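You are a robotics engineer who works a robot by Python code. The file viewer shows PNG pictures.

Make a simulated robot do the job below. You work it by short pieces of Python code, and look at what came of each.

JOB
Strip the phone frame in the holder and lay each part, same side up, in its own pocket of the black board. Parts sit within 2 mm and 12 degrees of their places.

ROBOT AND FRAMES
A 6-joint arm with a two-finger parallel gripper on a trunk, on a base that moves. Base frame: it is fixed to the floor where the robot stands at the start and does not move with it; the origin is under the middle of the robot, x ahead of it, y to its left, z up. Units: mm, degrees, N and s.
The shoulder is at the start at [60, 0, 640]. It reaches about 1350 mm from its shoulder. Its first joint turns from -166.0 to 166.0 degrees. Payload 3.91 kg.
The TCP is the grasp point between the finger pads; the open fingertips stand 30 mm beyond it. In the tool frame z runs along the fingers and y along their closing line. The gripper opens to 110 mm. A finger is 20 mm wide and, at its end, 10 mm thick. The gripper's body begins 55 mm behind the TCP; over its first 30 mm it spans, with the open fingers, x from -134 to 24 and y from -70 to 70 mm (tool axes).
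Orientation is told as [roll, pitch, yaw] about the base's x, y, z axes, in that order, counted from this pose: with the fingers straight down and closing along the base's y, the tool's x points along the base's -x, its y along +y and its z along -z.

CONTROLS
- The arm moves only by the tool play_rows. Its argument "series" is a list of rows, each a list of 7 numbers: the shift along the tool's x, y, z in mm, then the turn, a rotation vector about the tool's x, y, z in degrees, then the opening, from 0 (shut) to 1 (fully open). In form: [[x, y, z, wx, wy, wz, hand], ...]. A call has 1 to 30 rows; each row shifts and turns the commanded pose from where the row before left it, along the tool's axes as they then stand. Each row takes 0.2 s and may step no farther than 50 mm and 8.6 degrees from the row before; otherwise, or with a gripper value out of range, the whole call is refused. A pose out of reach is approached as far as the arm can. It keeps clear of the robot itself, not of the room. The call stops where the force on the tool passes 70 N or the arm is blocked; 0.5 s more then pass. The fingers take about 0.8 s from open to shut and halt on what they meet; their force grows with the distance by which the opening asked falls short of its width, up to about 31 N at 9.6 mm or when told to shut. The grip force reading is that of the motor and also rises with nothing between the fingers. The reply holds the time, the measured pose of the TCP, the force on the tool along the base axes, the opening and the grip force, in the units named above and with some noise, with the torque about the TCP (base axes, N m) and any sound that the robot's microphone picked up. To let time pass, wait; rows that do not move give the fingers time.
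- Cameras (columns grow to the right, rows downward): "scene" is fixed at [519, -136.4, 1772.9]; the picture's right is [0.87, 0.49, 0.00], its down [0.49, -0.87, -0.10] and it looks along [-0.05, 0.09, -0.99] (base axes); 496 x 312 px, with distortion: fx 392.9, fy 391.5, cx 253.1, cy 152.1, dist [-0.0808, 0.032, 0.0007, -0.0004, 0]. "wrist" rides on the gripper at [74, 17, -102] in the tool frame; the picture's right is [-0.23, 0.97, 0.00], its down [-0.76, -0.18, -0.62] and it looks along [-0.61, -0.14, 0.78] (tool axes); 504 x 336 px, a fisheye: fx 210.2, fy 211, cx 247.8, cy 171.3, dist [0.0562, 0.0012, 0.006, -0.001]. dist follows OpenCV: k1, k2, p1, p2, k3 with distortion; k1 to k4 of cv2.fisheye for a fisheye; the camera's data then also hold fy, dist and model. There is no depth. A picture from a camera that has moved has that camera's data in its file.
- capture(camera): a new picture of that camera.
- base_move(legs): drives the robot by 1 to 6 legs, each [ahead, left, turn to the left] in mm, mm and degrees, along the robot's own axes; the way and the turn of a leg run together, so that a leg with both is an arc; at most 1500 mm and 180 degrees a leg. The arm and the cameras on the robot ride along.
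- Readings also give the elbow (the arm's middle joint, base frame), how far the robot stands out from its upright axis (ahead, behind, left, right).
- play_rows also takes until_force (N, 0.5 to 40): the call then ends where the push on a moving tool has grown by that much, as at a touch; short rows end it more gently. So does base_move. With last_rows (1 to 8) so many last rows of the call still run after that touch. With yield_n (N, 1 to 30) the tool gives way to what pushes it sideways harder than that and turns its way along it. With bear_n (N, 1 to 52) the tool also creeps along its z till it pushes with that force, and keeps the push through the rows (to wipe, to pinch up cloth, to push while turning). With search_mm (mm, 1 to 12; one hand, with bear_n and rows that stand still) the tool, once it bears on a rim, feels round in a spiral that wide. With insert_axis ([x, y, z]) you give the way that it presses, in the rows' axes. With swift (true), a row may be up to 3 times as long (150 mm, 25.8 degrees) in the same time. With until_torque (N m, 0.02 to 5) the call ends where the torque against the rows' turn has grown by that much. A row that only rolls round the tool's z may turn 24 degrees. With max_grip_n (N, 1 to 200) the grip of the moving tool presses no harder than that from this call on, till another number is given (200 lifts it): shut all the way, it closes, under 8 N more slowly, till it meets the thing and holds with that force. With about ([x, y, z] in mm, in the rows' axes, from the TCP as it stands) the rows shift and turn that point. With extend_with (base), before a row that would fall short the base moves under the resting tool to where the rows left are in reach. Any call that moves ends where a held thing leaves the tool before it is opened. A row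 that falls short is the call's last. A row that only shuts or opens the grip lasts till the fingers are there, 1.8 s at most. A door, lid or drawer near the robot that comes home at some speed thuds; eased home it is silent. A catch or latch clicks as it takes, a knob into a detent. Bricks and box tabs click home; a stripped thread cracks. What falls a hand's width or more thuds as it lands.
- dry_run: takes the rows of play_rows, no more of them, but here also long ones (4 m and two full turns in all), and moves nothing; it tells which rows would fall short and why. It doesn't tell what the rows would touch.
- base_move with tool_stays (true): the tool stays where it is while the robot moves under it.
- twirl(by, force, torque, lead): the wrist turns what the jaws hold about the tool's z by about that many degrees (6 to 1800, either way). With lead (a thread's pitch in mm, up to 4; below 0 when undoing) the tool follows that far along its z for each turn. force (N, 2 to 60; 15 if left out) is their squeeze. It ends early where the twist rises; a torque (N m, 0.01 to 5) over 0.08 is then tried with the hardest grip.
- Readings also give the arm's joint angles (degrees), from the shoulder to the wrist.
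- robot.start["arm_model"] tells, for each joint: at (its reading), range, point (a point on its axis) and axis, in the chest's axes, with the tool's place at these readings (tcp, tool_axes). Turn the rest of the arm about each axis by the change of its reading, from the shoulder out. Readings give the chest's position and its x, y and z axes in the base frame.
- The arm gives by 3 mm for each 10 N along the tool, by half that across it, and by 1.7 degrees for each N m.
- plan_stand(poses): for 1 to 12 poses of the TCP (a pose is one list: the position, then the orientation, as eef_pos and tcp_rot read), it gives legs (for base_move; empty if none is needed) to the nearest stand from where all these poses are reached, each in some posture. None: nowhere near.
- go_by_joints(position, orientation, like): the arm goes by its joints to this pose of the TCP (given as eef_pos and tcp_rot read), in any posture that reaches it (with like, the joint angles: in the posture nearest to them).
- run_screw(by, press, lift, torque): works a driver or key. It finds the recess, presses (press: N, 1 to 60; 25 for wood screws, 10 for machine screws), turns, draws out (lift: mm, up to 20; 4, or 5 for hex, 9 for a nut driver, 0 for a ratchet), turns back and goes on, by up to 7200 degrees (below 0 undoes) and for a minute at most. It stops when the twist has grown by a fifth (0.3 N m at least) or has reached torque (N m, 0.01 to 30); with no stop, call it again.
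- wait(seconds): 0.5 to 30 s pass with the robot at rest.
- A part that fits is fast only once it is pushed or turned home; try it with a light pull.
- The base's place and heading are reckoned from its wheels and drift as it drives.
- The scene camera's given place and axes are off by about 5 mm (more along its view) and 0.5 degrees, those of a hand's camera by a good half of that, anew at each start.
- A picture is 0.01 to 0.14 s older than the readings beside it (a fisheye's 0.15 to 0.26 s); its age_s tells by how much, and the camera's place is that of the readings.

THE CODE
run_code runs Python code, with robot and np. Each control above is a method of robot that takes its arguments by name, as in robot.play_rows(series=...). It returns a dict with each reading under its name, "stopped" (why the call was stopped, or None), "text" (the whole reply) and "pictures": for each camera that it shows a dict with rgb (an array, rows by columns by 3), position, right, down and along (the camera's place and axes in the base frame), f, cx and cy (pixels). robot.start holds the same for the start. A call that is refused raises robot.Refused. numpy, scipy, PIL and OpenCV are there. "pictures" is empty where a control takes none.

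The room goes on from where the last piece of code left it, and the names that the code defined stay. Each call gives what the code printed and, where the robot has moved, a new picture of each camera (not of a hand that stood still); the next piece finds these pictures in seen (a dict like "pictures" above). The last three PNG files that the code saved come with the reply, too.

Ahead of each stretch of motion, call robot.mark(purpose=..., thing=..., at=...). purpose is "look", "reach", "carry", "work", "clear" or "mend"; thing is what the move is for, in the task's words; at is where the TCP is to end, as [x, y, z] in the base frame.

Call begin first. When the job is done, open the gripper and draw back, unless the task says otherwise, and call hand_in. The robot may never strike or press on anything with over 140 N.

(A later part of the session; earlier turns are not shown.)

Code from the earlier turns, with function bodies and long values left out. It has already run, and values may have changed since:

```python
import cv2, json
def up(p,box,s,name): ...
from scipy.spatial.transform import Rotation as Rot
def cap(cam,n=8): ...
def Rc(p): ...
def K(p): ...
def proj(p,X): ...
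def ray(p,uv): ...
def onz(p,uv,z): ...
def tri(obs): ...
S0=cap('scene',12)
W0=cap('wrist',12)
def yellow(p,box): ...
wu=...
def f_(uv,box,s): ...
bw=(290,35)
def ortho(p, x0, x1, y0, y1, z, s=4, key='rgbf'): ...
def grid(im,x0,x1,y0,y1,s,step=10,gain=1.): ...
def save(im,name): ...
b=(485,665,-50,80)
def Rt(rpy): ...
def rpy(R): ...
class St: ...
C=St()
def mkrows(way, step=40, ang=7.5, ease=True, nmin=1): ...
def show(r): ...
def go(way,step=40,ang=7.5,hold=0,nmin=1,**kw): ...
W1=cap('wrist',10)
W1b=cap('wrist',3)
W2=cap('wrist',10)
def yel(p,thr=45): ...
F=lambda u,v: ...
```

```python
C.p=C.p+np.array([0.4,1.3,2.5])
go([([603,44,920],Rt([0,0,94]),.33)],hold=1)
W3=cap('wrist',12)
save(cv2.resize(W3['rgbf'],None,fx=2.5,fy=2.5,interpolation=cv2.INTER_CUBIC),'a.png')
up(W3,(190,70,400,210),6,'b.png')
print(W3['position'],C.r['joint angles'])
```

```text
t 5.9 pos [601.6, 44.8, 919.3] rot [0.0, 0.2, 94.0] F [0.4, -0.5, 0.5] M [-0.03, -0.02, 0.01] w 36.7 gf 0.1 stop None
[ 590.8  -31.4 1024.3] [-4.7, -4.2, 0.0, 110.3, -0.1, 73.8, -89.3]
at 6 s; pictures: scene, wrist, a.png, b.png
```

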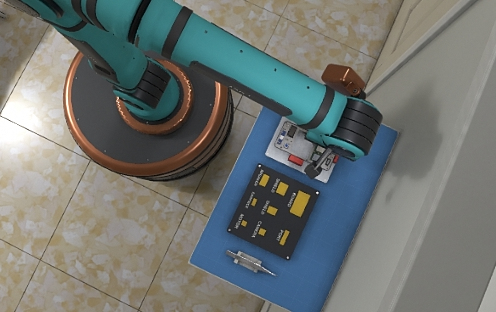

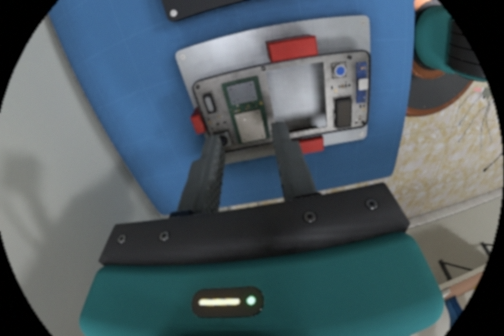

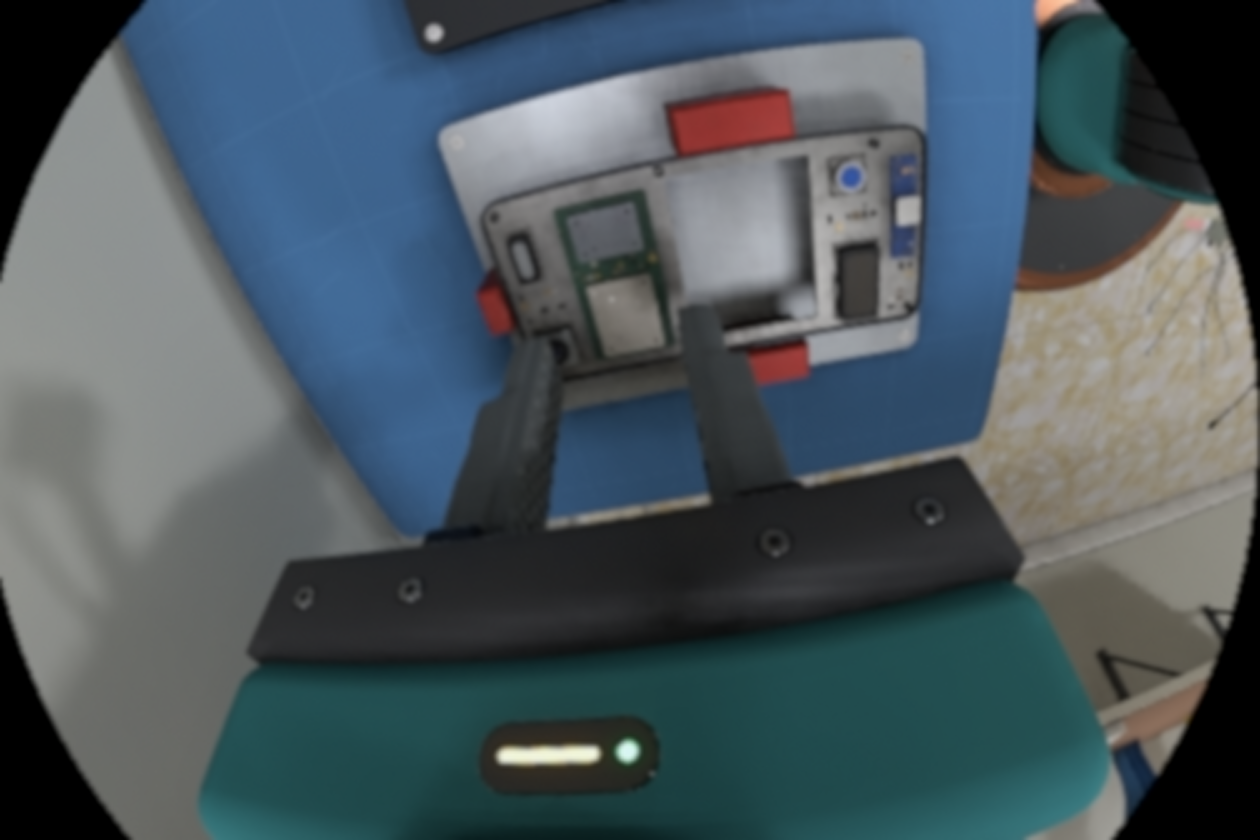

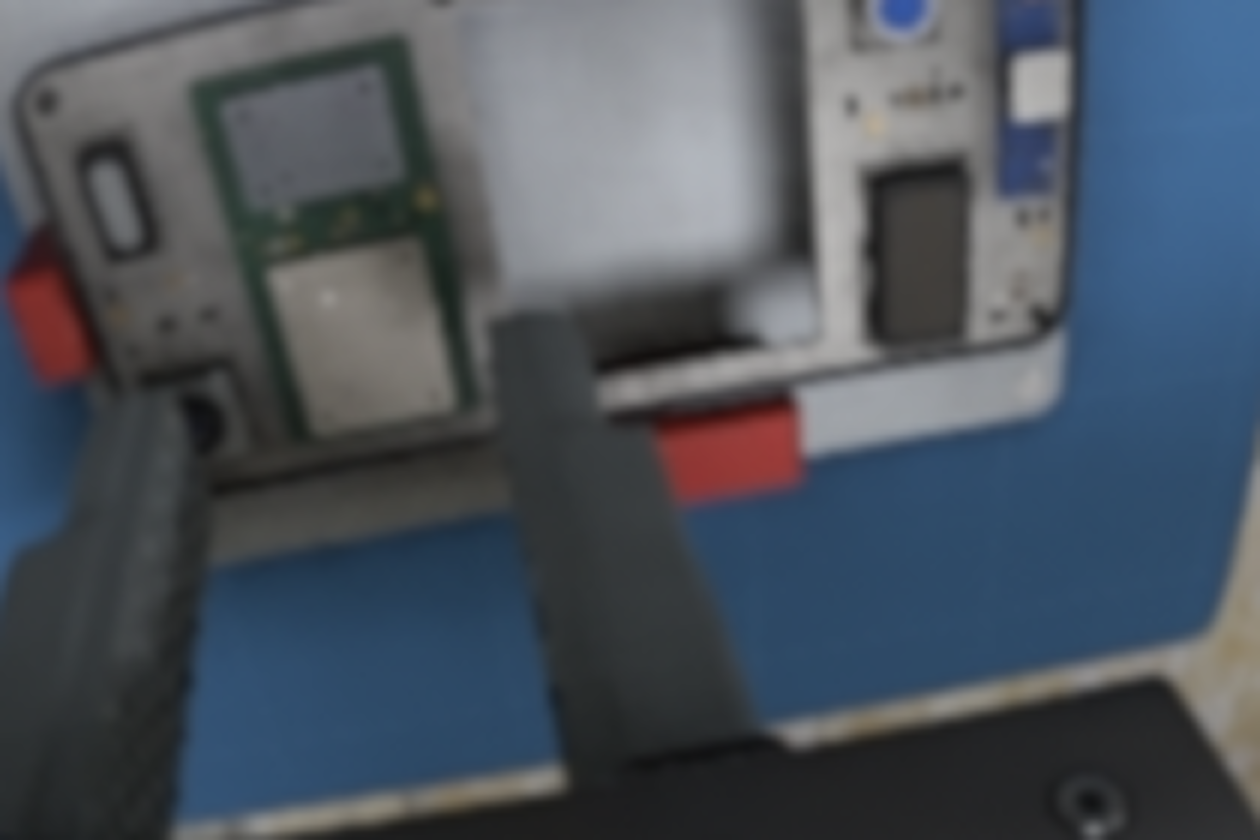

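```python
print(C.r['pictures']['wrist']['position'], seen['wrist']['position'])
for i in range(3):
    r=robot.wait(seconds=0.5); show(r)
W3b=cap('wrist',12); print(W3b['position'],np.abs(W3b['rgbf']-W3['rgbf']).mean())
b=(490,660,-20,85)
save(grid(ortho(W3b,*b,861,7),*b,7,10,1.3),'a.png')
save(grid(ortho(W2,*b,861,7),*b,7,10,1.3),'b.png')
```

```text
Traceback (most recent call last):
  File "code12", line 2, in <module>
    print(C.r['pictures']['wrist']['position'], seen['wrist']['position'])
          ~~~~~~~~~~~~~~~^^^^^^^^^
KeyError: 'wrist'
at 6 s; pictures: none, as the robot has not moved
```

```python
print(seen['wrist']['position'])
for i in range(2):
    r=robot.wait(seconds=0.5); show(r)
W3b=cap('wrist',12); print(W3b['position'],np.abs(W3b['rgbf']-W3['rgbf']).mean())
b=(490,660,-20,85)
save(grid(ortho(W3b,*b,861,7),*b,7,10,1.3),'a.png')
save(grid(ortho(W2,*b,861,7),*b,7,10,1.3),'b.png')
```

```text
[ 590.8  -31.4 1024.3]
t 6.4 pos [601.7, 45.0, 919.2] rot [0.1, 0.0, 94.0] F [-0.5, -0.5, -0.2] M [0.02, 0.01, 0.02] w 36.7 gf 0.0 stop None
t 6.9 pos [601.7, 44.9, 919.2] rot [0.1, 0.0, 94.0] F [0.3, 0.3, -0.5] M [-0.01, 0.01, 0.01] w 36.7 gf 0.1 stop None
[ 590.9  -31.5 1024. ] 2.131567
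at 7 s; pictures: scene, wrist, a.png, b.png
```

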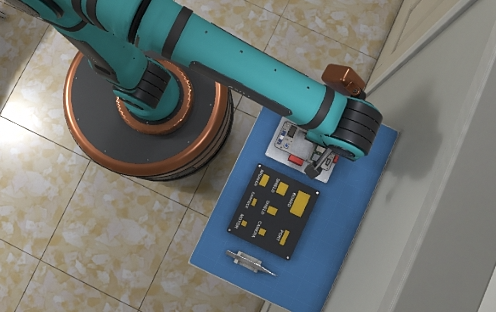

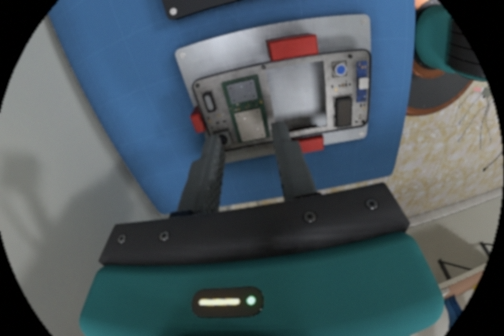

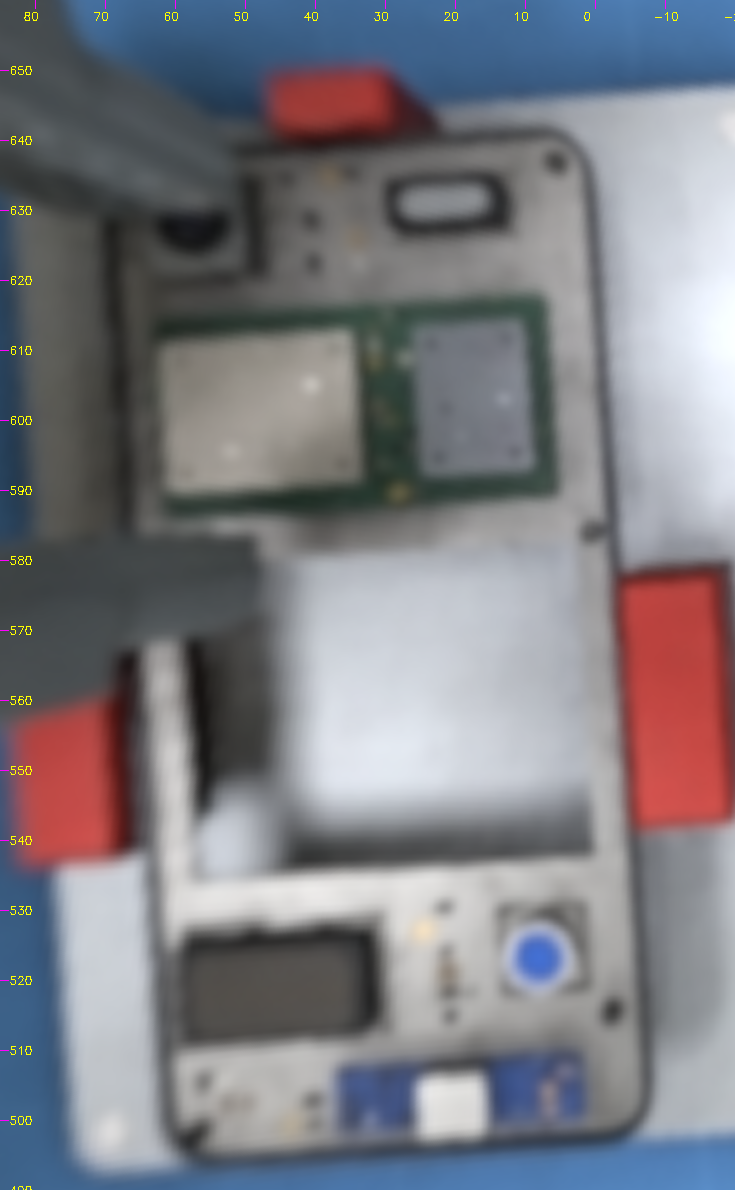

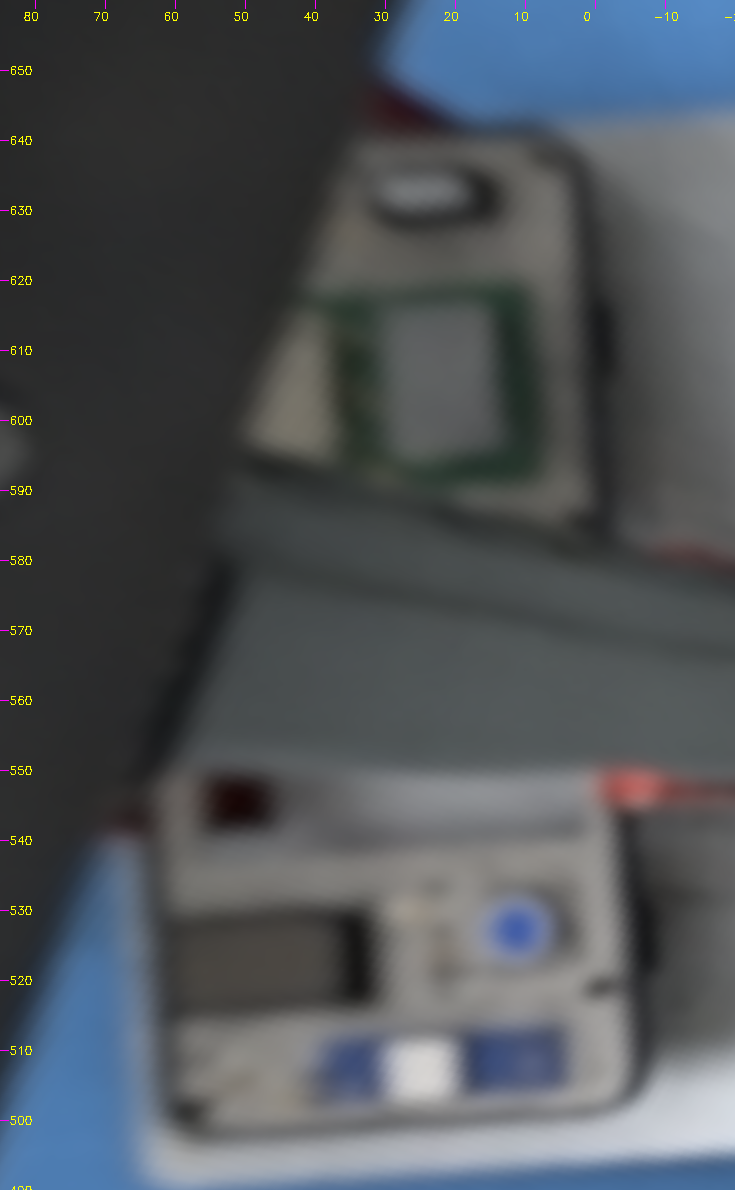

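```python
a=robot.capture(camera='wrist')['pictures']['wrist']['rgb'].astype(float);b_=robot.capture(camera='wrist')['pictures']['wrist']['rgb'].astype(float)
print('frame diff',np.abs(a-b_).mean(), 'gain',W3b['rgbf'].mean()/W3['rgbf'].mean())
tc=[([490.7,-382.1,1103],[0,0,0],110.1),([555.4,-218.7,978.7],[-.1,.3,35.7],71.9),([585.4,-83.7,944.3],[.2,0,70],50.7),([601.7,45,919.2],[.1,0,94],36.7)]
for w,(p,o,wd) in zip((W0,W1,W2,W3b),tc):
    R=Rt(o); print(R.T@(w['position']-p)); print(np.round(Rc(w)@R,4).tolist())
RCT=Rc(W0)@Rt([0,0,0])
TC=dict(W0); TC['position']=np.array([74,17,-102.]); TC['right'],TC['down'],TC['along']=RCT
tiles=[]
for w,(p,o,wd) in zip((W0,W1,W2,W3b),tc):
    row=[]
    for sg in(-1,1):
        pts=np.array([[10,sg*wd/2,30],[-10,sg*wd/2,30],[10,sg*(wd/2+10),30],[10,sg*wd/2,10],[-10,sg*wd/2,10]])
        uv=proj(TC,pts); c=np.round(uv[0]).astype(int); x0,y0=c[0]-22,c[1]-12
        im=cv2.resize(np.clip(w['rgbf'][y0:y0+44,x0:x0+44]*1.5,0,255).astype(np.uint8),None,fx=8,fy=8,interpolation=cv2.INTER_CUBIC)
        for q in uv: cv2.circle(im,tuple(np.round((q-[x0,y0]+.5)*8-.5).astype(int)),2,(255,0,0),-1)
        row.append(im)
    tiles.append(np.vstack(row))
save(np.hstack(tiles),'a.png')
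```

```text
frame diff 0.7803150195263291 gain 0.98992205
[  73.5   17.  -103. ]
[[-0.2279, 0.9737, -0.0009], [-0.7617, -0.1788, -0.6227], [-0.6065, -0.1412, 0.7824]]
[  75.21   18.76 -100.64]
[[-0.2242, 0.9745, -0.0008], [-0.7622, -0.1759, -0.623], [-0.6073, -0.1391, 0.7822]]
[  73.25   17.12 -102.64]
[[-0.2272, 0.9738, 0.0017], [-0.7615, -0.1766, -0.6236], [-0.607, -0.143, 0.7817]]
[  75.56   16.29 -104.77]
[[-0.2268, 0.9739, -0.0006], [-0.7604, -0.1775, -0.6247], [-0.6085, -0.1413, 0.7809]]
at 7 s; pictures: a.png
```

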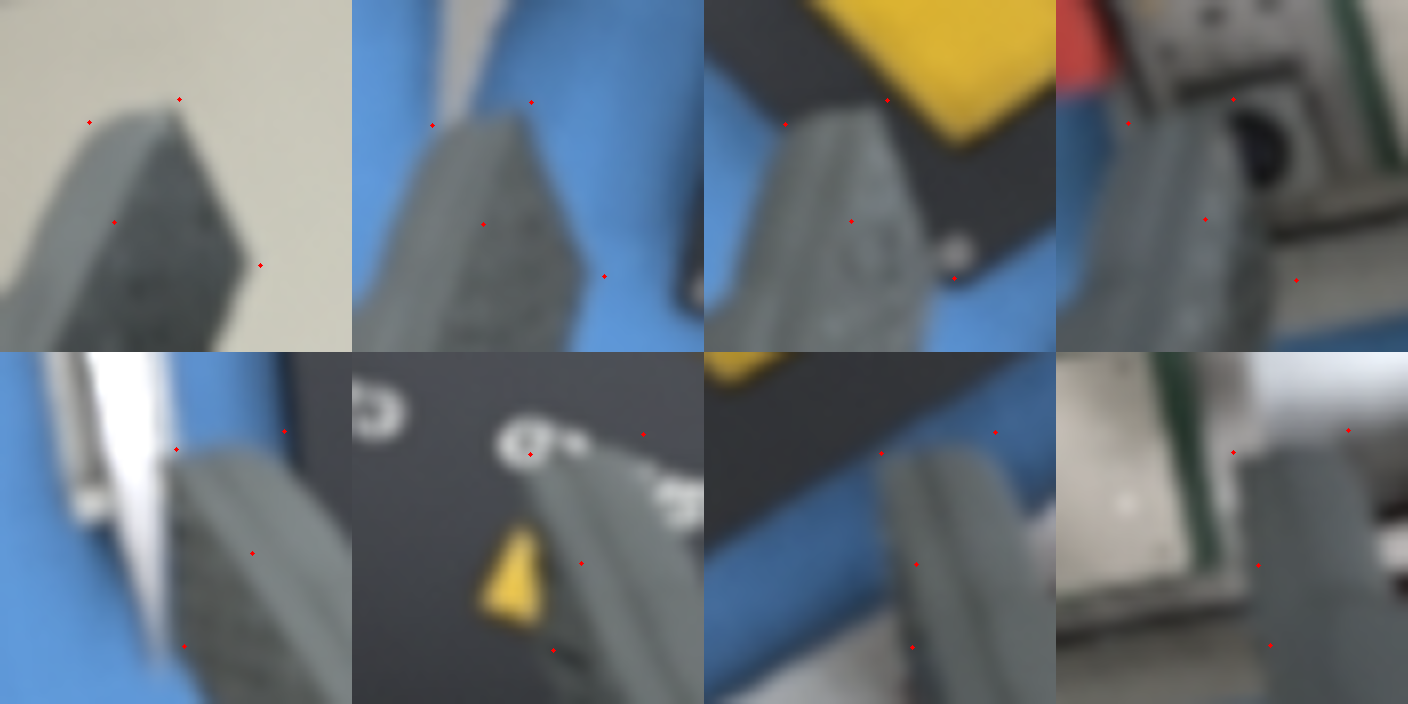

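```python
b=(490,670,-235,-45)
save(grid(ortho(W2,*b,841,6),*b,6,10,1.6),'a.png')
save(grid(ortho(W1,*b,841,6),*b,6,10,1.6),'b.png')
W3=cap('wrist',30)
def sharp(im,s=1.2,a=1.2):
    return im+a*(im-cv2.GaussianBlur(im,(0,0),s))
def zoom(p,box,s,gain=1.4,sh=1.0):
    x0,y0,x1,y1=box; im=sharp(p['rgbf'],1.2,sh)[y0:y1,x0:x1]
    return np.clip(cv2.resize(im,None,fx=s,fy=s,interpolation=cv2.INTER_CUBIC)*gain,0,255)
save(np.hstack([zoom(W3,(188,60,278,160),9,1.5),zoom(W3,(315,45,380,145),9,1.2)]),'c.png')
```

```text
at 7 s; pictures: a.png, b.png, c.png
```

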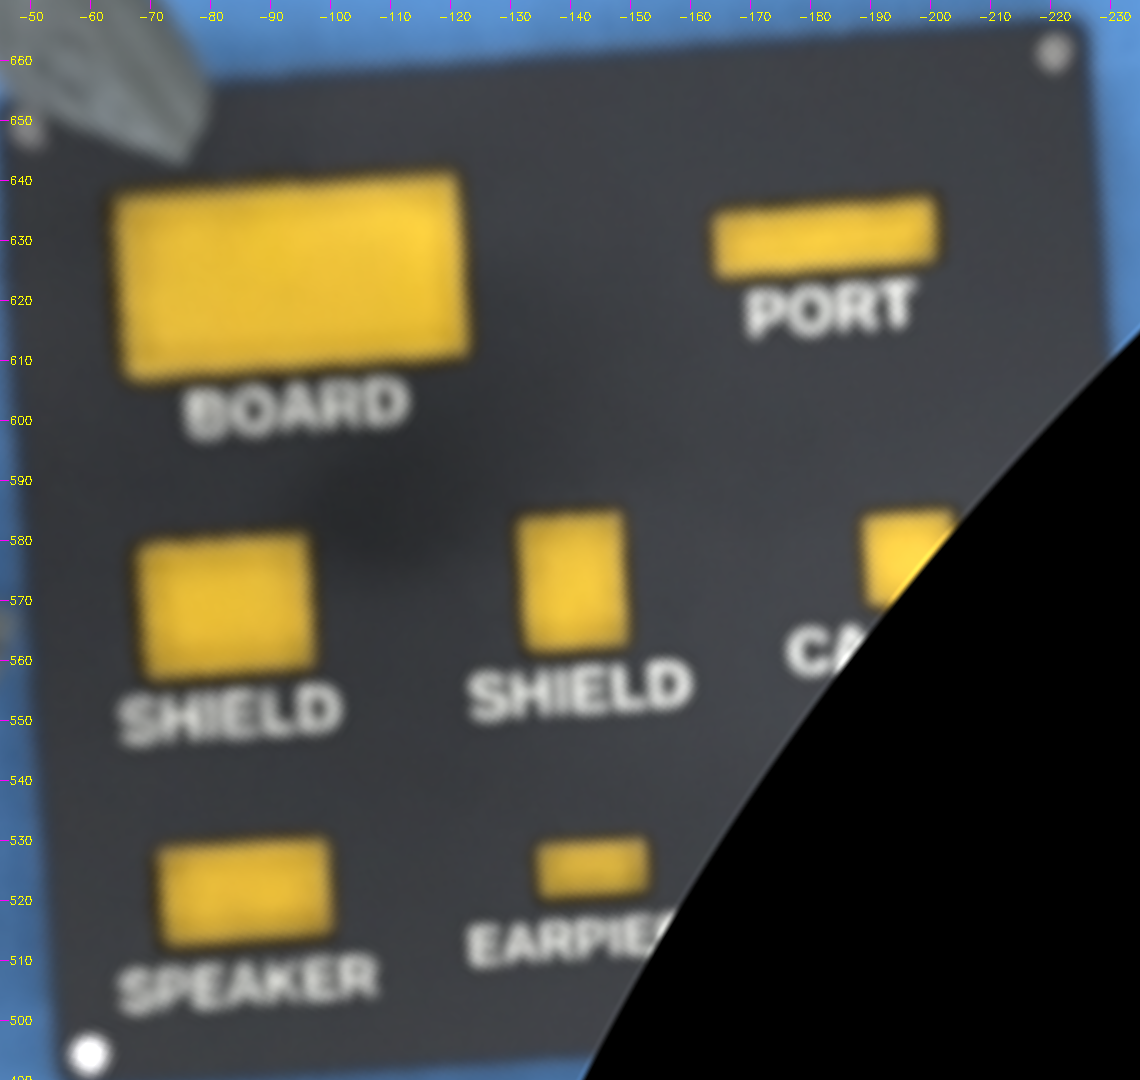

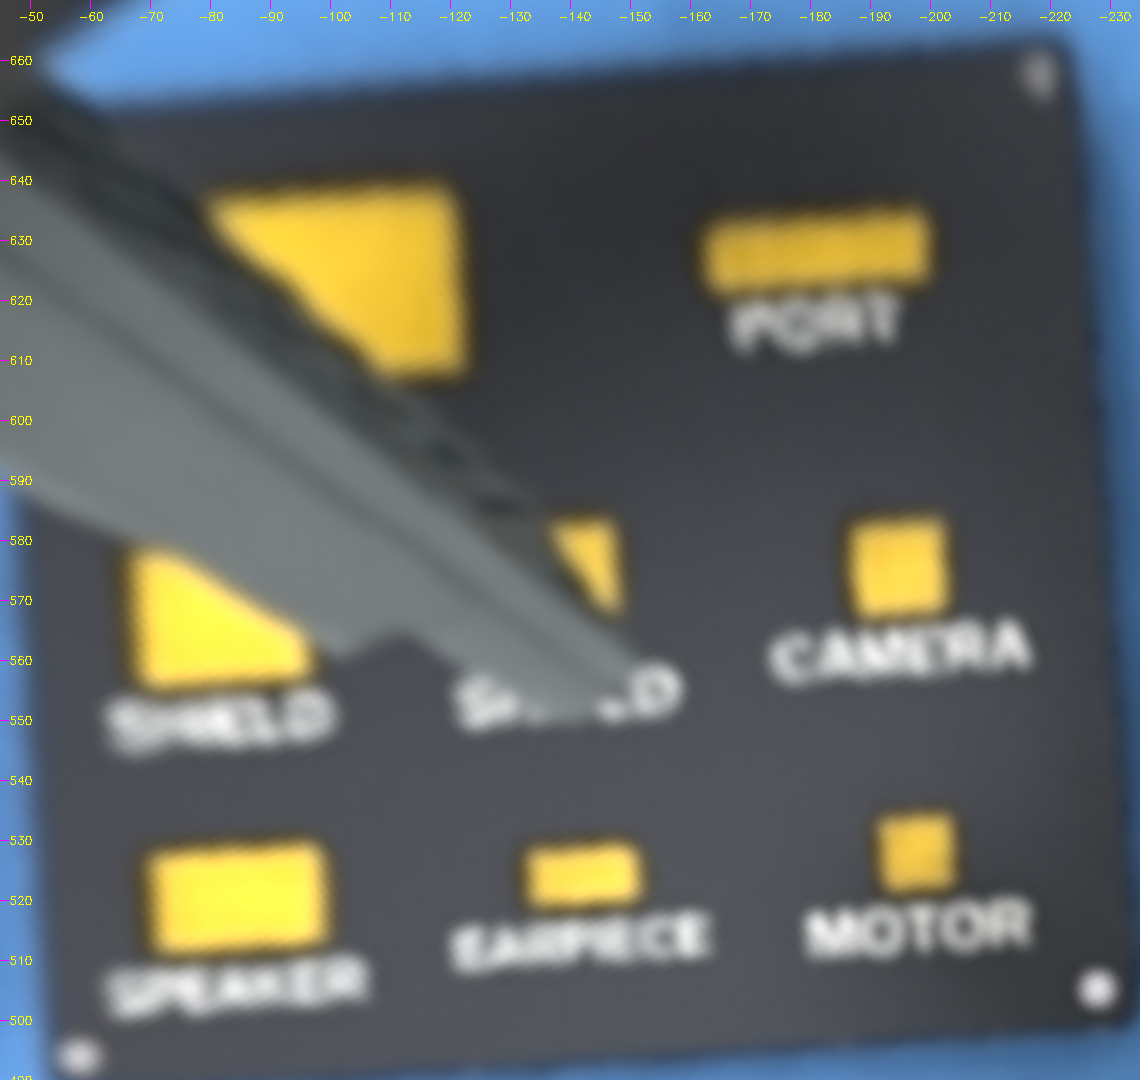

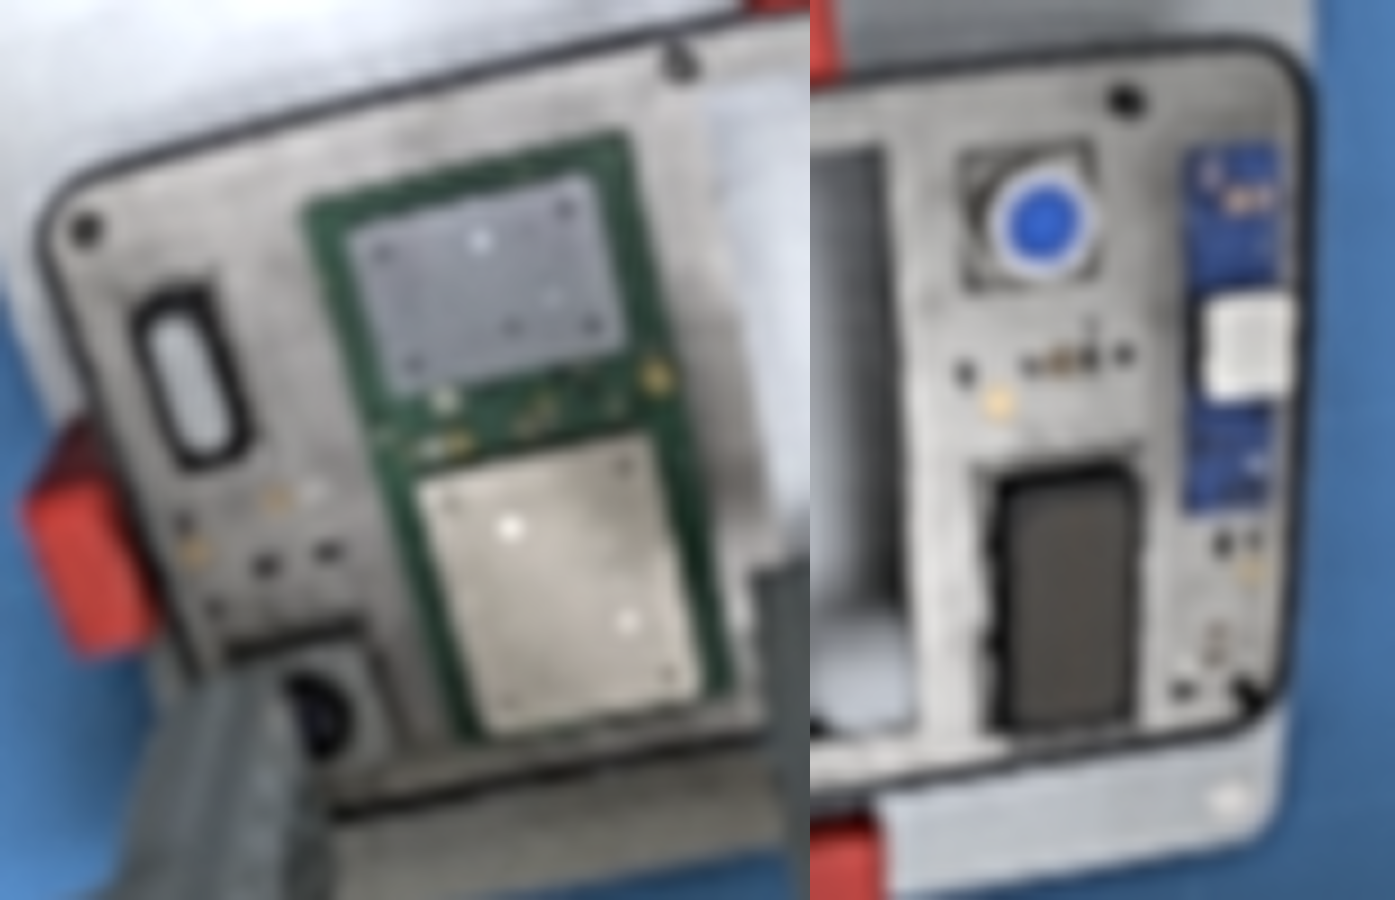

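```python
from scipy.optimize import least_squares
from scipy import ndimage as ndi
def gmask(w,margin=4):
    # True where the picture is free of the gripper and inside the lens circle
    m=np.ones((336,504),np.uint8)
    for sg in(-1,1):
        for (t,z0,z1) in((10,30,0),(20,5,-60)):
            pts=np.array([[x,sg*(w/2+y),z] for x in(-10,10) for y in(0,t) for z in np.linspace(z0,z1,5)])
            cv2.fillConvexPoly(m,cv2.convexHull(np.round(proj(TC,pts)).astype(np.int32)),0)
    cv2.fillPoly(m,[np.array([[113,223],[250,207],[386,182],[410,222],[450,320],[440,336],[78,336],[98,260]],np.int32)],0)
    yy,xx=np.mgrid[:336,:504]; m[np.hypot(xx-249,yy-171)>243]=0
    m[:2]=0;m[:,:2]=0;m[:,-2:]=0
    return cv2.erode(m,np.ones((2*margin+1,2*margin+1),np.uint8))>0
V={}
def addview(name,p,pos,rot,w):
    p['tcp']=np.array(pos,float);p['trot']=np.array(rot,float);p['w']=w;p['mask']=gmask(w);V[name]=p
for n,w,(p,o,wd) in zip(['W0','W1','W2','W3'],(W0,W1,W2,W3),tc): addview(n,w,p,o,wd)
S0['mask']=np.ones((312,496),bool)
TH=np.radians(3.8); EX=np.array([np.cos(TH),np.sin(TH),0]); EY=np.array([-np.sin(TH),np.cos(TH),0])
def patch(p,X,hx,hy,s=3):
    a=np.arange(-hx*s,hx*s+1)/s;b=np.arange(-hy*s,hy*s+1)/s
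    G=np.asarray(X)[None,None]+a[:,None,None]*EX+b[None,:,None]*EY
    uv=proj(p,G).astype(np.float32)
    im=cv2.remap(p['rgbf'],uv[...,0],uv[...,1],cv2.INTER_CUBIC)
    m=cv2.remap(p['mask'].astype(np.uint8),uv[...,0],uv[...,1],cv2.INTER_NEAREST,borderValue=0)
    return im,m>0
def res_(p,X):
    return np.linalg.norm(np.asarray(X)-p['position'])/p['f']*(1.2 if p['model']=='fisheye' else .8)
def match(ref,Xr,p,X,hx,hy,sr=5,s=3):
    T,mt=patch(ref,Xr,hx,hy,s); I,mi=patch(p,X,hx+sr,hy+sr,s)
    if mt.mean()<.98: return None
    d=res_(p,X)**2-res_(ref,Xr)**2
    if d>0.01: T=cv2.GaussianBlur(T,(0,0),np.sqrt(d)*s*.9,borderType=cv2.BORDER_REPLICATE)
    elif d<-0.01: I=cv2.GaussianBlur(I,(0,0),np.sqrt(-d)*s*.9)
    c=cv2.matchTemplate(I,T,cv2.TM_CCOEFF_NORMED); i,j=np.unravel_index(np.argmax(c),c.shape)
    if i in(0,c.shape[0]-1) or j in(0,c.shape[1]-1): return None
    if mi[i:i+T.shape[0],j:j+T.shape[1]].mean()<.97: return None
    di=.5*(c[i-1,j]-c[i+1,j])/(c[i-1,j]-2*c[i,j]+c[i+1,j]);dj=.5*(c[i,j-1]-c[i,j+1])/(c[i,j-1]-2*c[i,j]+c[i,j+1])
    Y=np.asarray(X)+((i+di)/s-sr)*EX+((j+dj)/s-sr)*EY
    return proj(p,Y),c[i,j]
# features: reference view, place in that view's map, map height, guess of the height, half sizes
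FT={}
def feat(n,ref,x,y,zm,z,hx,hy):
    uv=proj(V[ref],[x,y,zm]); FT[n]=dict(ref=ref,uv=uv,X=onz(V[ref],uv,z)[0],hx=hx,hy=hy)
for n,x,y,hx,hy in[('board',624,-93.5,18,32),('port',630.2,-182.3,8,22),('shieldL',569,-82.5,14,18),('shieldS',573,-140.3,14,12),('speaker',521.3,-85.7,11,18),('earpiece',525.3,-143.7,8,13)]: feat('pk_'+n,'W2',x,y,841,841,hx,hy)
feat('pk_camera','W1',575.5,-194.5,841,841,10,11);feat('pk_motor','W1',528,-197.5,841,841,9,10)
for n,x,y,hx,hy in[('board',601.5,-94.5,6,21),('port',617.5,-183.5,5,17),('shieldL',549.5,-83.5,6,21),('shieldS',554,-141.5,6,21),('speaker',505.3,-86.5,6,24)]: feat('tx_'+n,'W2',x,y,841,842,hx,hy)
feat('tx_camera','W1',560.5,-194.5,841,842,6,24);feat('tx_motor','W1',514.7,-198,841,842,6,21);feat('tx_earpiece','W1',512.5,-142,841,842,6,24)
feat('sc1','W2',494.3,-59.8,841,843,4,4);feat('sc2','W2',661.5,-220.5,841,843,4,4);feat('sc3','W1',505.2,-227.7,841,843,4,4)
uv=np.array(F(434,33));FT['sc4']=dict(ref='W3',uv=uv,X=onz(W3,uv,843)[0],hx=4,hy=4)
for n,x,y,z,hx,hy in[('motor',523.2,7.4,868,6,6),('conn',502,19.8,869,5,8),('shS',603.4,16.6,868,12,10),('shL',601.3,47,868,12,15),('ear',631,20.3,868,5,9),('spk',519,45.5,868,9,14),('hole1',515.6,-3.2,866,3,3),('portR',504.8,6,867,6,8),('portL',502.8,31,867,6,7),('smd',523,21,866,9,5)]: feat('ph_'+n,'W3',x,y,861,z,hx,hy)
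for n,u,v in[('pl1',457,143),('pl2',905,334)]:
    uv=np.array(F(u,v));FT[n]=dict(ref='W3',uv=uv,X=onz(W3,uv,842)[0],hx=4,hy=4)
OBS={}
def observe(vn,p,names=None,sr=5,thr=.8):
    for n,f in FT.items():
        if names and not any(n.startswith(q) for q in names): continue
        if f['ref']==vn: OBS[(vn,n)]=(f['uv'],1.);continue
        ref=VV.get(f['ref'],V[f['ref']]); Xr=onz(ref,f['uv'],f['X'][2])[0]
        m=match(ref,Xr,p,f['X'],f['hx'],f['hy'],sr)
        if m and m[1]>thr: OBS[(vn,n)]=m
        else: OBS.pop((vn,n),None)
VV={}
for vn,p in V.items(): observe(vn,p)
for n in FT: print(n,[(v,round(float(OBS[(v,n)][1]),2)) for v in V if (v,n) in OBS])
```

```text
pk_board [('W2', 1.0)]
pk_port [('W1', 0.98), ('W2', 1.0)]
pk_shieldL [('W0', 0.99), ('W2', 1.0)]
pk_shieldS [('W0', 0.98), ('W2', 1.0)]
pk_speaker [('W0', 0.97), ('W1', 0.98), ('W2', 1.0)]
pk_earpiece [('W2', 1.0)]
pk_camera [('W0', 0.99), ('W1', 1.0)]
pk_motor [('W0', 0.97), ('W1', 1.0)]
tx_board [('W0', 0.9), ('W2', 1.0)]
tx_port [('W0', 0.94), ('W1', 0.98), ('W2', 1.0)]
tx_shieldL [('W0', 0.98), ('W2', 1.0)]
tx_shieldS [('W0', 0.97), ('W2', 1.0)]
tx_speaker [('W0', 0.96), ('W1', 0.99), ('W2', 1.0)]
tx_camera [('W0', 0.98), ('W1', 1.0)]
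tx_motor [('W0', 0.97), ('W1', 1.0)]
tx_earpiece [('W0', 0.98), ('W1', 1.0)]
sc1 [('W0', 0.83), ('W1', 0.96), ('W2', 1.0)]
sc2 [('W1', 0.96), ('W2', 1.0)]
sc3 [('W0', 0.99), ('W1', 1.0)]
sc4 [('W3', 1.0)]
ph_motor [('W3', 1.0)]
ph_conn [('W0', 0.97), ('W1', 0.97), ('W2', 0.96), ('W3', 1.0)]
ph_shS [('W0', 0.89), ('W3', 1.0)]
ph_shL [('W0', 0.92), ('W3', 1.0)]
ph_ear [('W3', 1.0)]
ph_spk [('W3', 1.0)]
ph_hole1 [('W1', 0.87), ('W2', 0.83), ('W3', 1.0)]
ph_portR [('W1', 0.87), ('W3', 1.0)]
ph_portL [('W2', 0.91), ('W3', 1.0)]
ph_smd [('W3', 1.0)]
pl1 [('W3', 1.0)]
pl2 [('W3', 1.0)]
at 7 s; pictures: none, as the robot has not moved
```

```python
for vn,p in V.items(): p['mask']=gmask(p['w'],1)
def mkcam(p,pos,Rm):
    q=dict(p);q['position']=pos;q['right'],q['down'],q['along']=Rm;return q
def posecam(p,he,dv,mode):
    if mode=='cam': Rtool=Rc(p).T@RCT; t=p['position']-Rtool@np.array([74,17,-102.5])
    else: Rtool=Rt(p['trot']); t=p['tcp']
    t=t+dv[:3]; Rtool=Rot.from_rotvec(np.radians(dv[3:])).as_matrix()@Rtool
    Rm=RCT@Rot.from_rotvec(np.radians(he[3:])).as_matrix().T@Rtool.T
    return mkcam(p,t+Rtool@(np.array([74,17,-102.5])+he[:3]),Rm),t,Rtool
FOBS=[]   # (tool point, pixel)
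def BA(mode,sp=1.,sr=.1,spx=.25,verbose=True,apply=True):
    vs=list(V); fs=[n for n in FT if sum((v,n) in OBS for v in vs)>=2]
    ob={v:[(i,OBS[(v,n)][0]) for i,n in enumerate(fs) if (v,n) in OBS] for v in vs}
    x0=np.r_[np.zeros(6+6*len(vs)),np.array([FT[n]['X'] for n in fs]).ravel()]
    grp=[[i for i,n in enumerate(fs) if n.startswith(g)] for g in('pk_','tx_','sc')]
    def fun(x,det=False):
        he=x[:6];X=x[6+6*len(vs):].reshape(-1,3);r=[he[:3]/2.,he[3:]/.3];e={}
        for k,v in enumerate(vs):
            dv=x[6+6*k:12+6*k];q=posecam(V[v],he,dv,mode)[0]
            r+=[dv[:3]/sp,dv[3:]/sr]
            if ob[v]:
                d=proj(q,X[[i for i,_ in ob[v]]])-np.array([u for _,u in ob[v]]);e[v]=d;d=d.ravel()/spx
                r.append(np.sign(d)*np.sqrt(2*(np.sqrt(1+d*d)-1)))
        for g in grp:
            if len(g)>1: r.append((X[g,2]-X[g,2].mean())/.15)
        if FOBS:
            q=mkcam(TC,np.array([74,17,-102.5])+he[:3],RCT@Rot.from_rotvec(np.radians(he[3:])).as_matrix().T)
            r.append(((proj(q,np.array([a for a,_ in FOBS]))-np.array([b for _,b in FOBS]))/.5).ravel())
        return e if det else np.concatenate(r)
    s=least_squares(fun,x0,method='trf',x_scale='jac');x=s.x;e=fun(x,True);X=x[6+6*len(vs):].reshape(-1,3)
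    print(mode,'cost',round(s.cost,1),'he',x[:6])
    for k,v in enumerate(vs):
        q,t,Rl=posecam(V[v],x[:6],x[6+6*k:12+6*k],mode)
        if verbose: print(v,'dv',x[6+6*k:12+6*k],'tcp-read',t-V[v]['tcp'],'rpy',rpy(Rl),'n',len(ob[v]),'rms',np.sqrt((e[v]**2).mean()).round(2) if v in e else None)
        if apply: q['T']=t;q['Rl']=Rl;VV[v]=q
    if apply:
        global HE; HE=x[:6]
        for n,Y in zip(fs,X): FT[n]['X']=Y
    return dict(zip(fs,X))
for vn,p in V.items(): observe(vn,p,sr=7,thr=.75)
for it in range(2):
    o=BA('cam')
    for vn in V: observe(vn,VV[vn],sr=3)
o=BA('cam');o2=BA('tcp',apply=False)
for n in o: print(n,o[n],o2[n],[v for v in V if (v,n) in OBS])
```

```text
cam cost 48.2 he [ 1.58  1.75  0.01 -0.03 -0.44 -0.06]
W0 dv [-0.55  1.08  0.85  0.06  0.03  0.05] tcp-read [-0.05  1.08  1.35] rpy [0.06 0.03 0.05] n 21 rms 0.13
W1 dv [ 1.52 -0.47  0.52 -0.01 -0.06  0.02] tcp-read [-0.57  0.52 -1.31] rpy [-0.15  0.24 35.93] n 19 rms 0.14
W2 dv [-0.71 -0.82  0.26 -0.03 -0.03 -0.1 ] tcp-read [-0.32 -0.09  0.49] rpy [ 0.01 -0.01 69.94] n 21 rms 0.97
W3 dv [-0.26  0.2  -1.63  0.06  0.02  0.03] tcp-read [ 0.55 -1.04  0.83] rpy [ 0.06 -0.2  94.1 ] n 11 rms 0.11
cam cost 17.4 he [ 1.35  1.55  0.   -0.08 -0.37 -0.04]
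W0 dv [-0.55  1.03  0.77  0.04  0.02  0.04] tcp-read [-0.05  1.03  1.27] rpy [0.04 0.02 0.04] n 21 rms 0.15
W1 dv [ 1.47 -0.5   0.58  0.01 -0.06  0.04] tcp-read [-0.62  0.49 -1.24] rpy [-0.14  0.23 35.95] n 15 rms 0.1
W2 dv [-0.64 -0.72  0.23  0.01  0.02 -0.11] tcp-read [-0.24  0.01  0.46] rpy [ 0.06 -0.03 69.92] n 16 rms 0.09
W3 dv [-0.29  0.19 -1.58  0.02 -0.03  0.03] tcp-read [ 0.52 -1.06  0.88] rpy [ 0.02 -0.15 94.1 ] n 7 rms 0.11
cam cost 17.5 he [ 1.36  1.55  0.   -0.08 -0.37 -0.04]
W0 dv [-0.55  1.03  0.77  0.04  0.02  0.04] tcp-read [-0.05  1.03  1.27] rpy [0.04 0.02 0.04] n 21 rms 0.15
W1 dv [ 1.47 -0.5   0.58  0.01 -0.06  0.04] tcp-read [-0.62  0.49 -1.24] rpy [-0.14  0.23 35.95] n 15 rms 0.1
W2 dv [-0.64 -0.72  0.23  0.01  0.02 -0.11] tcp-read [-0.25  0.    0.46] rpy [ 0.06 -0.03 69.92] n 16 rms 0.09
W3 dv [-0.29  0.19 -1.58  0.02 -0.03  0.03] tcp-read [ 0.52 -1.05  0.88] rpy [ 0.02 -0.15 94.1 ] n 7 rms 0.11
tcp cost 15.7 he [ 1.84  2.44  0.   -0.   -0.26 -0.1 ]
W0 dv [ 0.26  0.43  1.11  0.04 -0.02 -0.01] tcp-read [0.26 0.43 1.11] rpy [ 0.04 -0.02 -0.01] n 21 rms 0.15
W1 dv [-0.35  0.07 -0.93 -0.03 -0.03  0.13] tcp-read [-0.35  0.07 -0.93] rpy [-0.14  0.29 35.83] n 15 rms 0.1
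W2 dv [ 0.03 -0.07  0.26 -0.    0.   -0.14] tcp-read [ 0.03 -0.07  0.26] rpy [ 0.2   0.   69.86] n 16 rms 0.08
W3 dv [ 0.06 -0.42 -0.44  0.01 -0.01  0.03] tcp-read [ 0.06 -0.42 -0.44] rpy [ 0.09 -0.01 94.03] n 7 rms 0.08
pk_board [618.81 -95.45 848.62] [617.69 -96.2  848.73] ['W0', 'W2']
pk_port [ 624.59 -181.27  848.61] [ 623.53 -181.86  848.72] ['W1', 'W2']
pk_shieldL [565.76 -84.77 848.62] [564.78 -85.51 848.73] ['W0', 'W2']
pk_shieldS [ 569.53 -140.65  848.62] [ 568.54 -141.27  848.73] ['W0', 'W2']
pk_speaker [519.65 -87.8  848.62] [518.77 -88.48 848.74] ['W0', 'W1', 'W2']
pk_camera [ 573.66 -194.7   848.62] [ 572.68 -195.22  848.73] ['W0', 'W1']
pk_motor [ 527.34 -197.78  848.62] [ 526.41 -198.23  848.73] ['W0', 'W1']
tx_board [596.63 -96.86 850.24] [595.57 -97.6  850.36] ['W0', 'W2']
tx_port [ 611.56 -181.99  850.25] [ 610.53 -182.57  850.37] ['W0', 'W1', 'W2']
tx_shieldL [546.82 -86.19 850.25] [545.88 -86.91 850.36] ['W0', 'W2']
tx_shieldS [ 551.02 -141.76  850.26] [ 550.07 -142.38  850.37] ['W0', 'W2']
tx_speaker [504.51 -89.03 850.26] [503.65 -89.7  850.38] ['W0', 'W1', 'W2']
tx_camera [ 558.43 -195.24  850.24] [ 557.46 -195.75  850.36] ['W0', 'W1']
tx_motor [ 514.2  -198.72  850.24] [ 513.27 -199.17  850.36] ['W0', 'W1']
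tx_earpiece [ 512.06 -144.46  850.25] [ 511.17 -144.97  850.36] ['W0', 'W1']
sc1 [494.   -63.28 850.05] [493.17 -64.   850.18] ['W0', 'W1', 'W2']
sc2 [ 653.59 -217.51  850.01] [ 652.48 -218.09  850.13] ['W1', 'W2']
sc3 [ 505.05 -227.28  850.03] [ 504.11 -227.7   850.16] ['W0', 'W1']
ph_conn [506.4   15.67 871.49] [505.67  15.08 871.15] ['W0', 'W1', 'W2', 'W3']
ph_shS [600.15  12.41 873.13] [598.99  11.76 872.84] ['W0', 'W2', 'W3']
ph_shL [598.48  40.66 872.38] [597.19  39.67 872.34] ['W0', 'W3']
ph_spk [519.57  42.34 866.04] [518.79  41.55 865.59] ['W0', 'W3']
ph_hole1 [516.98  -4.8  866.59] [516.17  -5.29 866.24] ['W1', 'W2', 'W3']
ph_portR [506.45   4.02 866.52] [505.73   3.49 866.2 ] ['W0', 'W1', 'W3']
ph_portL [506.85  26.29 871.17] [506.1   25.64 870.76] ['W2', 'W3']
at 7 s; pictures: none, as the robot has not moved
```

```python
FOBS=[(np.array([0,0,30.]),proj(TC,[0,0,30.])+np.array([-.9,.3]))]*2
for it in range(2):
    o=BA('tcp',verbose=False)
    for vn in V: observe(vn,VV[vn],sr=3,thr=.75)
o=BA('tcp')
for n in o: print(n,o[n],[v for v in V if (v,n) in OBS])
def edgefit(p,X,hx,hy,th=None,chan=None,sr=1.8,frac=.7,sides=(0,1,2,3),s=8,sign=None):
    # finds the four sides of a level rectangle; returns centre, sizes, angle
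    th=TH if th is None else th
    ex=np.array([np.cos(th),np.sin(th),0]);ey=np.array([-np.sin(th),np.cos(th),0]);out=[];sl=[]
    src=p['rgbf'] if chan is None else p['rgbf']@np.array(chan,np.float32)
    for k,(n,t,h,l) in enumerate(((ex,ey,hx,hy),(-ex,-ey,hx,hy),(ey,-ex,hy,hx),(-ey,ex,hy,hx))):
        a=h+np.arange(-sr*s,sr*s+1)/s;bb=np.linspace(-l*frac,l*frac,9);es=[]
        for b0 in bb:
            G=np.asarray(X)+a[:,None,None]*n+(b0+np.linspace(-1,1,7))[None,:,None]*t
            uv=proj(p,G)
            if src.ndim==3: I=np.stack([ndi.map_coordinates(src[...,c],[uv[...,1],uv[...,0]],order=3,prefilter=False).mean(1) for c in range(3)],-1); g=np.linalg.norm(np.gradient(I,axis=0),axis=1)
            else:
                I=ndi.map_coordinates(src,[uv[...,1],uv[...,0]],order=3,prefilter=False).mean(1); g=np.clip(-np.gradient(I),0,None)
            w=np.clip(g-.6*g.max(),0,None); es.append((w*a).sum()/(w.sum()+1e-9))
        es=np.array(es); c=np.polyfit(bb,es,1); out.append(np.median(es)); sl.append(-np.degrees(c[0]))
    cen=np.asarray(X)+ex*(out[0]-out[1])/2+ey*(out[2]-out[3])/2
    return cen,np.array([out[0]+out[1],out[2]+out[3]]),np.degrees(th)+np.array(sl)
q=VV['W3']
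b=(575,645,-10,70)
save(grid(ortho(q,*b,871.5,13),*b,13,5,1.4),'a.png')
print(edgefit(q,onz(q,FT['ph_shL']['uv'],872)[0],10,13.2,chan=[1,0,0]))
print(edgefit(q,onz(q,FT['ph_shS']['uv'],872)[0],10,7.5,chan=[1,0,0]))
```

```text
tcp cost 16.3 he [ 1.75  0.78 -0.72 -0.04 -0.31 -0.06]
tcp cost 25.7 he [ 1.79  0.92 -0.88  0.03 -0.28 -0.09]
tcp cost 25.6 he [ 1.81  0.93 -0.88  0.03 -0.29 -0.09]
W0 dv [ 0.49  0.46  1.44  0.07 -0.03 -0.03] tcp-read [0.49 0.46 1.44] rpy [ 0.07 -0.03 -0.03] n 22 rms 0.15
W1 dv [-0.57  0.28 -1.19 -0.05 -0.03  0.12] tcp-read [-0.57  0.28 -1.19] rpy [-0.15  0.3  35.82] n 19 rms 0.14
W2 dv [-0.39 -0.21 -0.17 -0.04 -0.01 -0.14] tcp-read [-0.39 -0.21 -0.17] rpy [ 0.18  0.03 69.86] n 20 rms 0.23
W3 dv [ 0.47 -0.52 -0.08  0.04  0.01  0.06] tcp-read [ 0.47 -0.52 -0.08] rpy [ 0.1  -0.04 94.06] n 10 rms 0.12
pk_board [619.27 -96.57 848.25] ['W0', 'W2']
pk_port [ 625.14 -182.68  848.24] ['W1', 'W2']
pk_shieldL [566.09 -85.84 848.25] ['W0', 'W2']
pk_shieldS [ 569.86 -141.87  848.25] ['W0', 'W2']
pk_speaker [519.85 -88.83 848.26] ['W0', 'W1', 'W2']
pk_earpiece [ 523.65 -145.1   848.24] ['W0', 'W1', 'W2']
pk_camera [ 574.01 -196.05  848.25] ['W0', 'W1']
pk_motor [ 527.5  -199.07  848.25] ['W0', 'W1']
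tx_board [597.02 -97.99 849.92] ['W0', 'W2']
tx_port [ 612.05 -183.37  849.94] ['W0', 'W1', 'W2']
tx_shieldL [547.08 -87.26 849.93] ['W0', 'W2']
tx_shieldS [ 551.29 -142.98  849.94] ['W0', 'W2']
tx_speaker [504.66 -90.07 849.94] ['W0', 'W1', 'W2']
tx_camera [ 558.7  -196.59  849.92] ['W0', 'W1']
tx_motor [ 514.29 -200.02  849.92] ['W0', 'W1']
tx_earpiece [ 512.19 -145.58  849.93] ['W0', 'W1']
sc1 [494.15 -64.28 849.75] ['W0', 'W1', 'W2']
sc2 [ 654.24 -219.08  849.71] ['W1', 'W2']
sc3 [ 505.08 -228.69  849.73] ['W0', 'W1']
ph_motor [525.72   4.7  868.42] ['W1', 'W3']
ph_conn [506.63  15.77 870.33] ['W0', 'W1', 'W2', 'W3']
ph_shS [601.08  12.75 871.37] ['W0', 'W2', 'W3']
ph_shL [599.36  41.14 870.9 ] ['W0', 'W3']
ph_ear [628.24  17.85 866.04] ['W2', 'W3']
ph_spk [520.    42.51 865.15] ['W0', 'W1', 'W3']
ph_hole1 [517.24  -4.82 865.42] ['W1', 'W2', 'W3']
ph_portR [506.82   4.03 865.5 ] ['W0', 'W1', 'W2', 'W3']
ph_portL [506.76  26.75 869.5 ] ['W1', 'W2', 'W3']
pl2 [487.23  78.54 844.3 ] ['W2', 'W3']
(array([599.15,  41.4 , 872.  ]), array([20.39, 25.85]), array([4.02, 3.8 , 3.72, 4.38]))
(array([601.02,  13.37, 872.  ]), array([20.23, 15.13]), array([3.98, 4.19, 4.61, 3.96]))
at 7 s; pictures: a.png
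```

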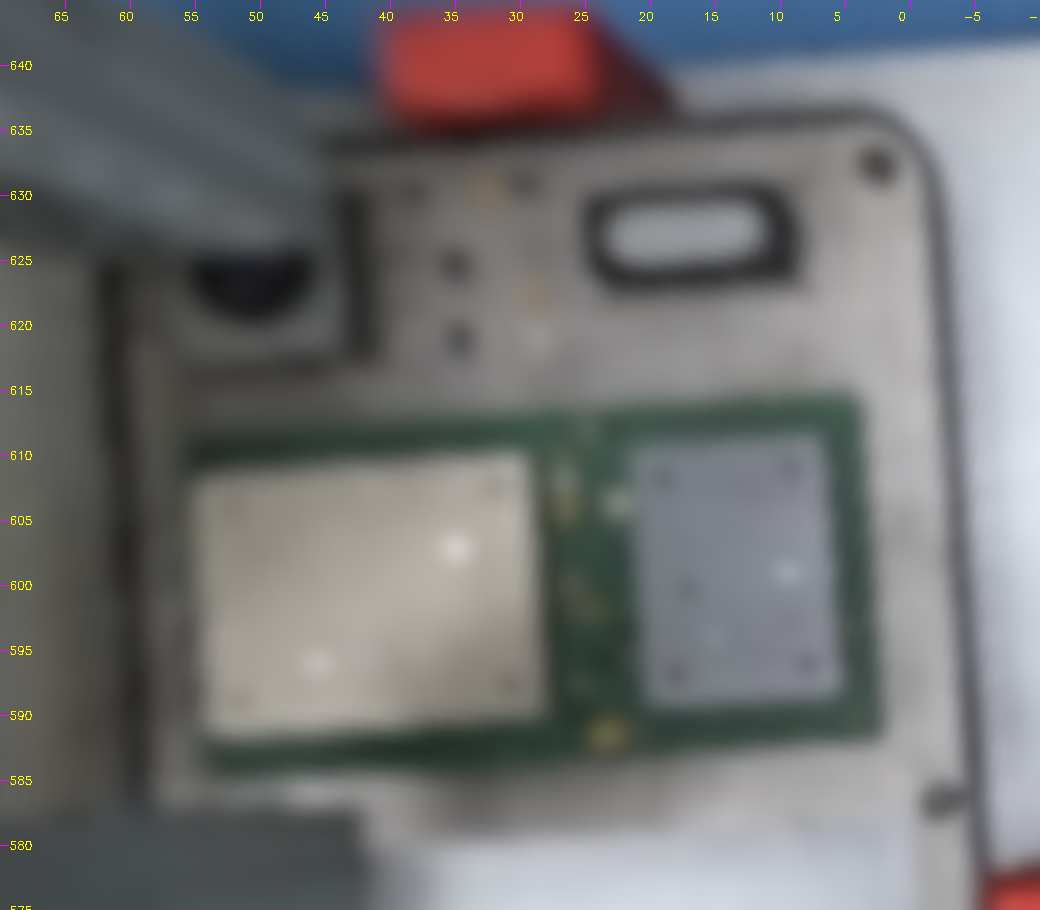

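```python
def sync(r=None):
    r=r or C.r; C.p=np.array(r['eef_pos'],float)
def hand(w): return float(np.clip((w-0.3)/110,0,1))
def view(name,n=16,names=None,sr=3):
    p=cap('wrist',n); r=C.r
    addview(name,p,r['eef_pos'],r['tcp_rot'],r['width']); p['mask']=gmask(r['width'],1)
    q,t,Rl=posecam(p,HE,np.zeros(6),'tcp'); q['T']=t;q['Rl']=Rl;VV[name]=q
    return q
R94=Rt([0,0,94])
C.p=np.array([601.7,45.0,919.2])
robot.mark(purpose='reach',thing='small shield in the phone frame',at=[600.7,13.4,899])
go([([600.7,13.4,908],R94,hand(23.5))],step=14,hold=2); sync()
q=view('W4')
print(Rt(C.r['tcp_rot']).T@(V['W4']['position']-C.p))
save(zoom(q,(170,70,400,210),6,1.3,.7),'a.png')
b=(490,660,-20,85)
save(grid(ortho(q,*b,868,7),*b,7,10,1.3),'b.png')
```

```text
t 8.0 pos [600.3, 14.3, 909.3] rot [0.2, 0.0, 94.0] F [0.3, -0.2, -0.4] M [0.04, 0.02, -0.02] w 22.9 gf 0.0 stop None
[  76.16   16.51 -102.94]
at 8 s; pictures: scene, wrist, a.png, b.png
```

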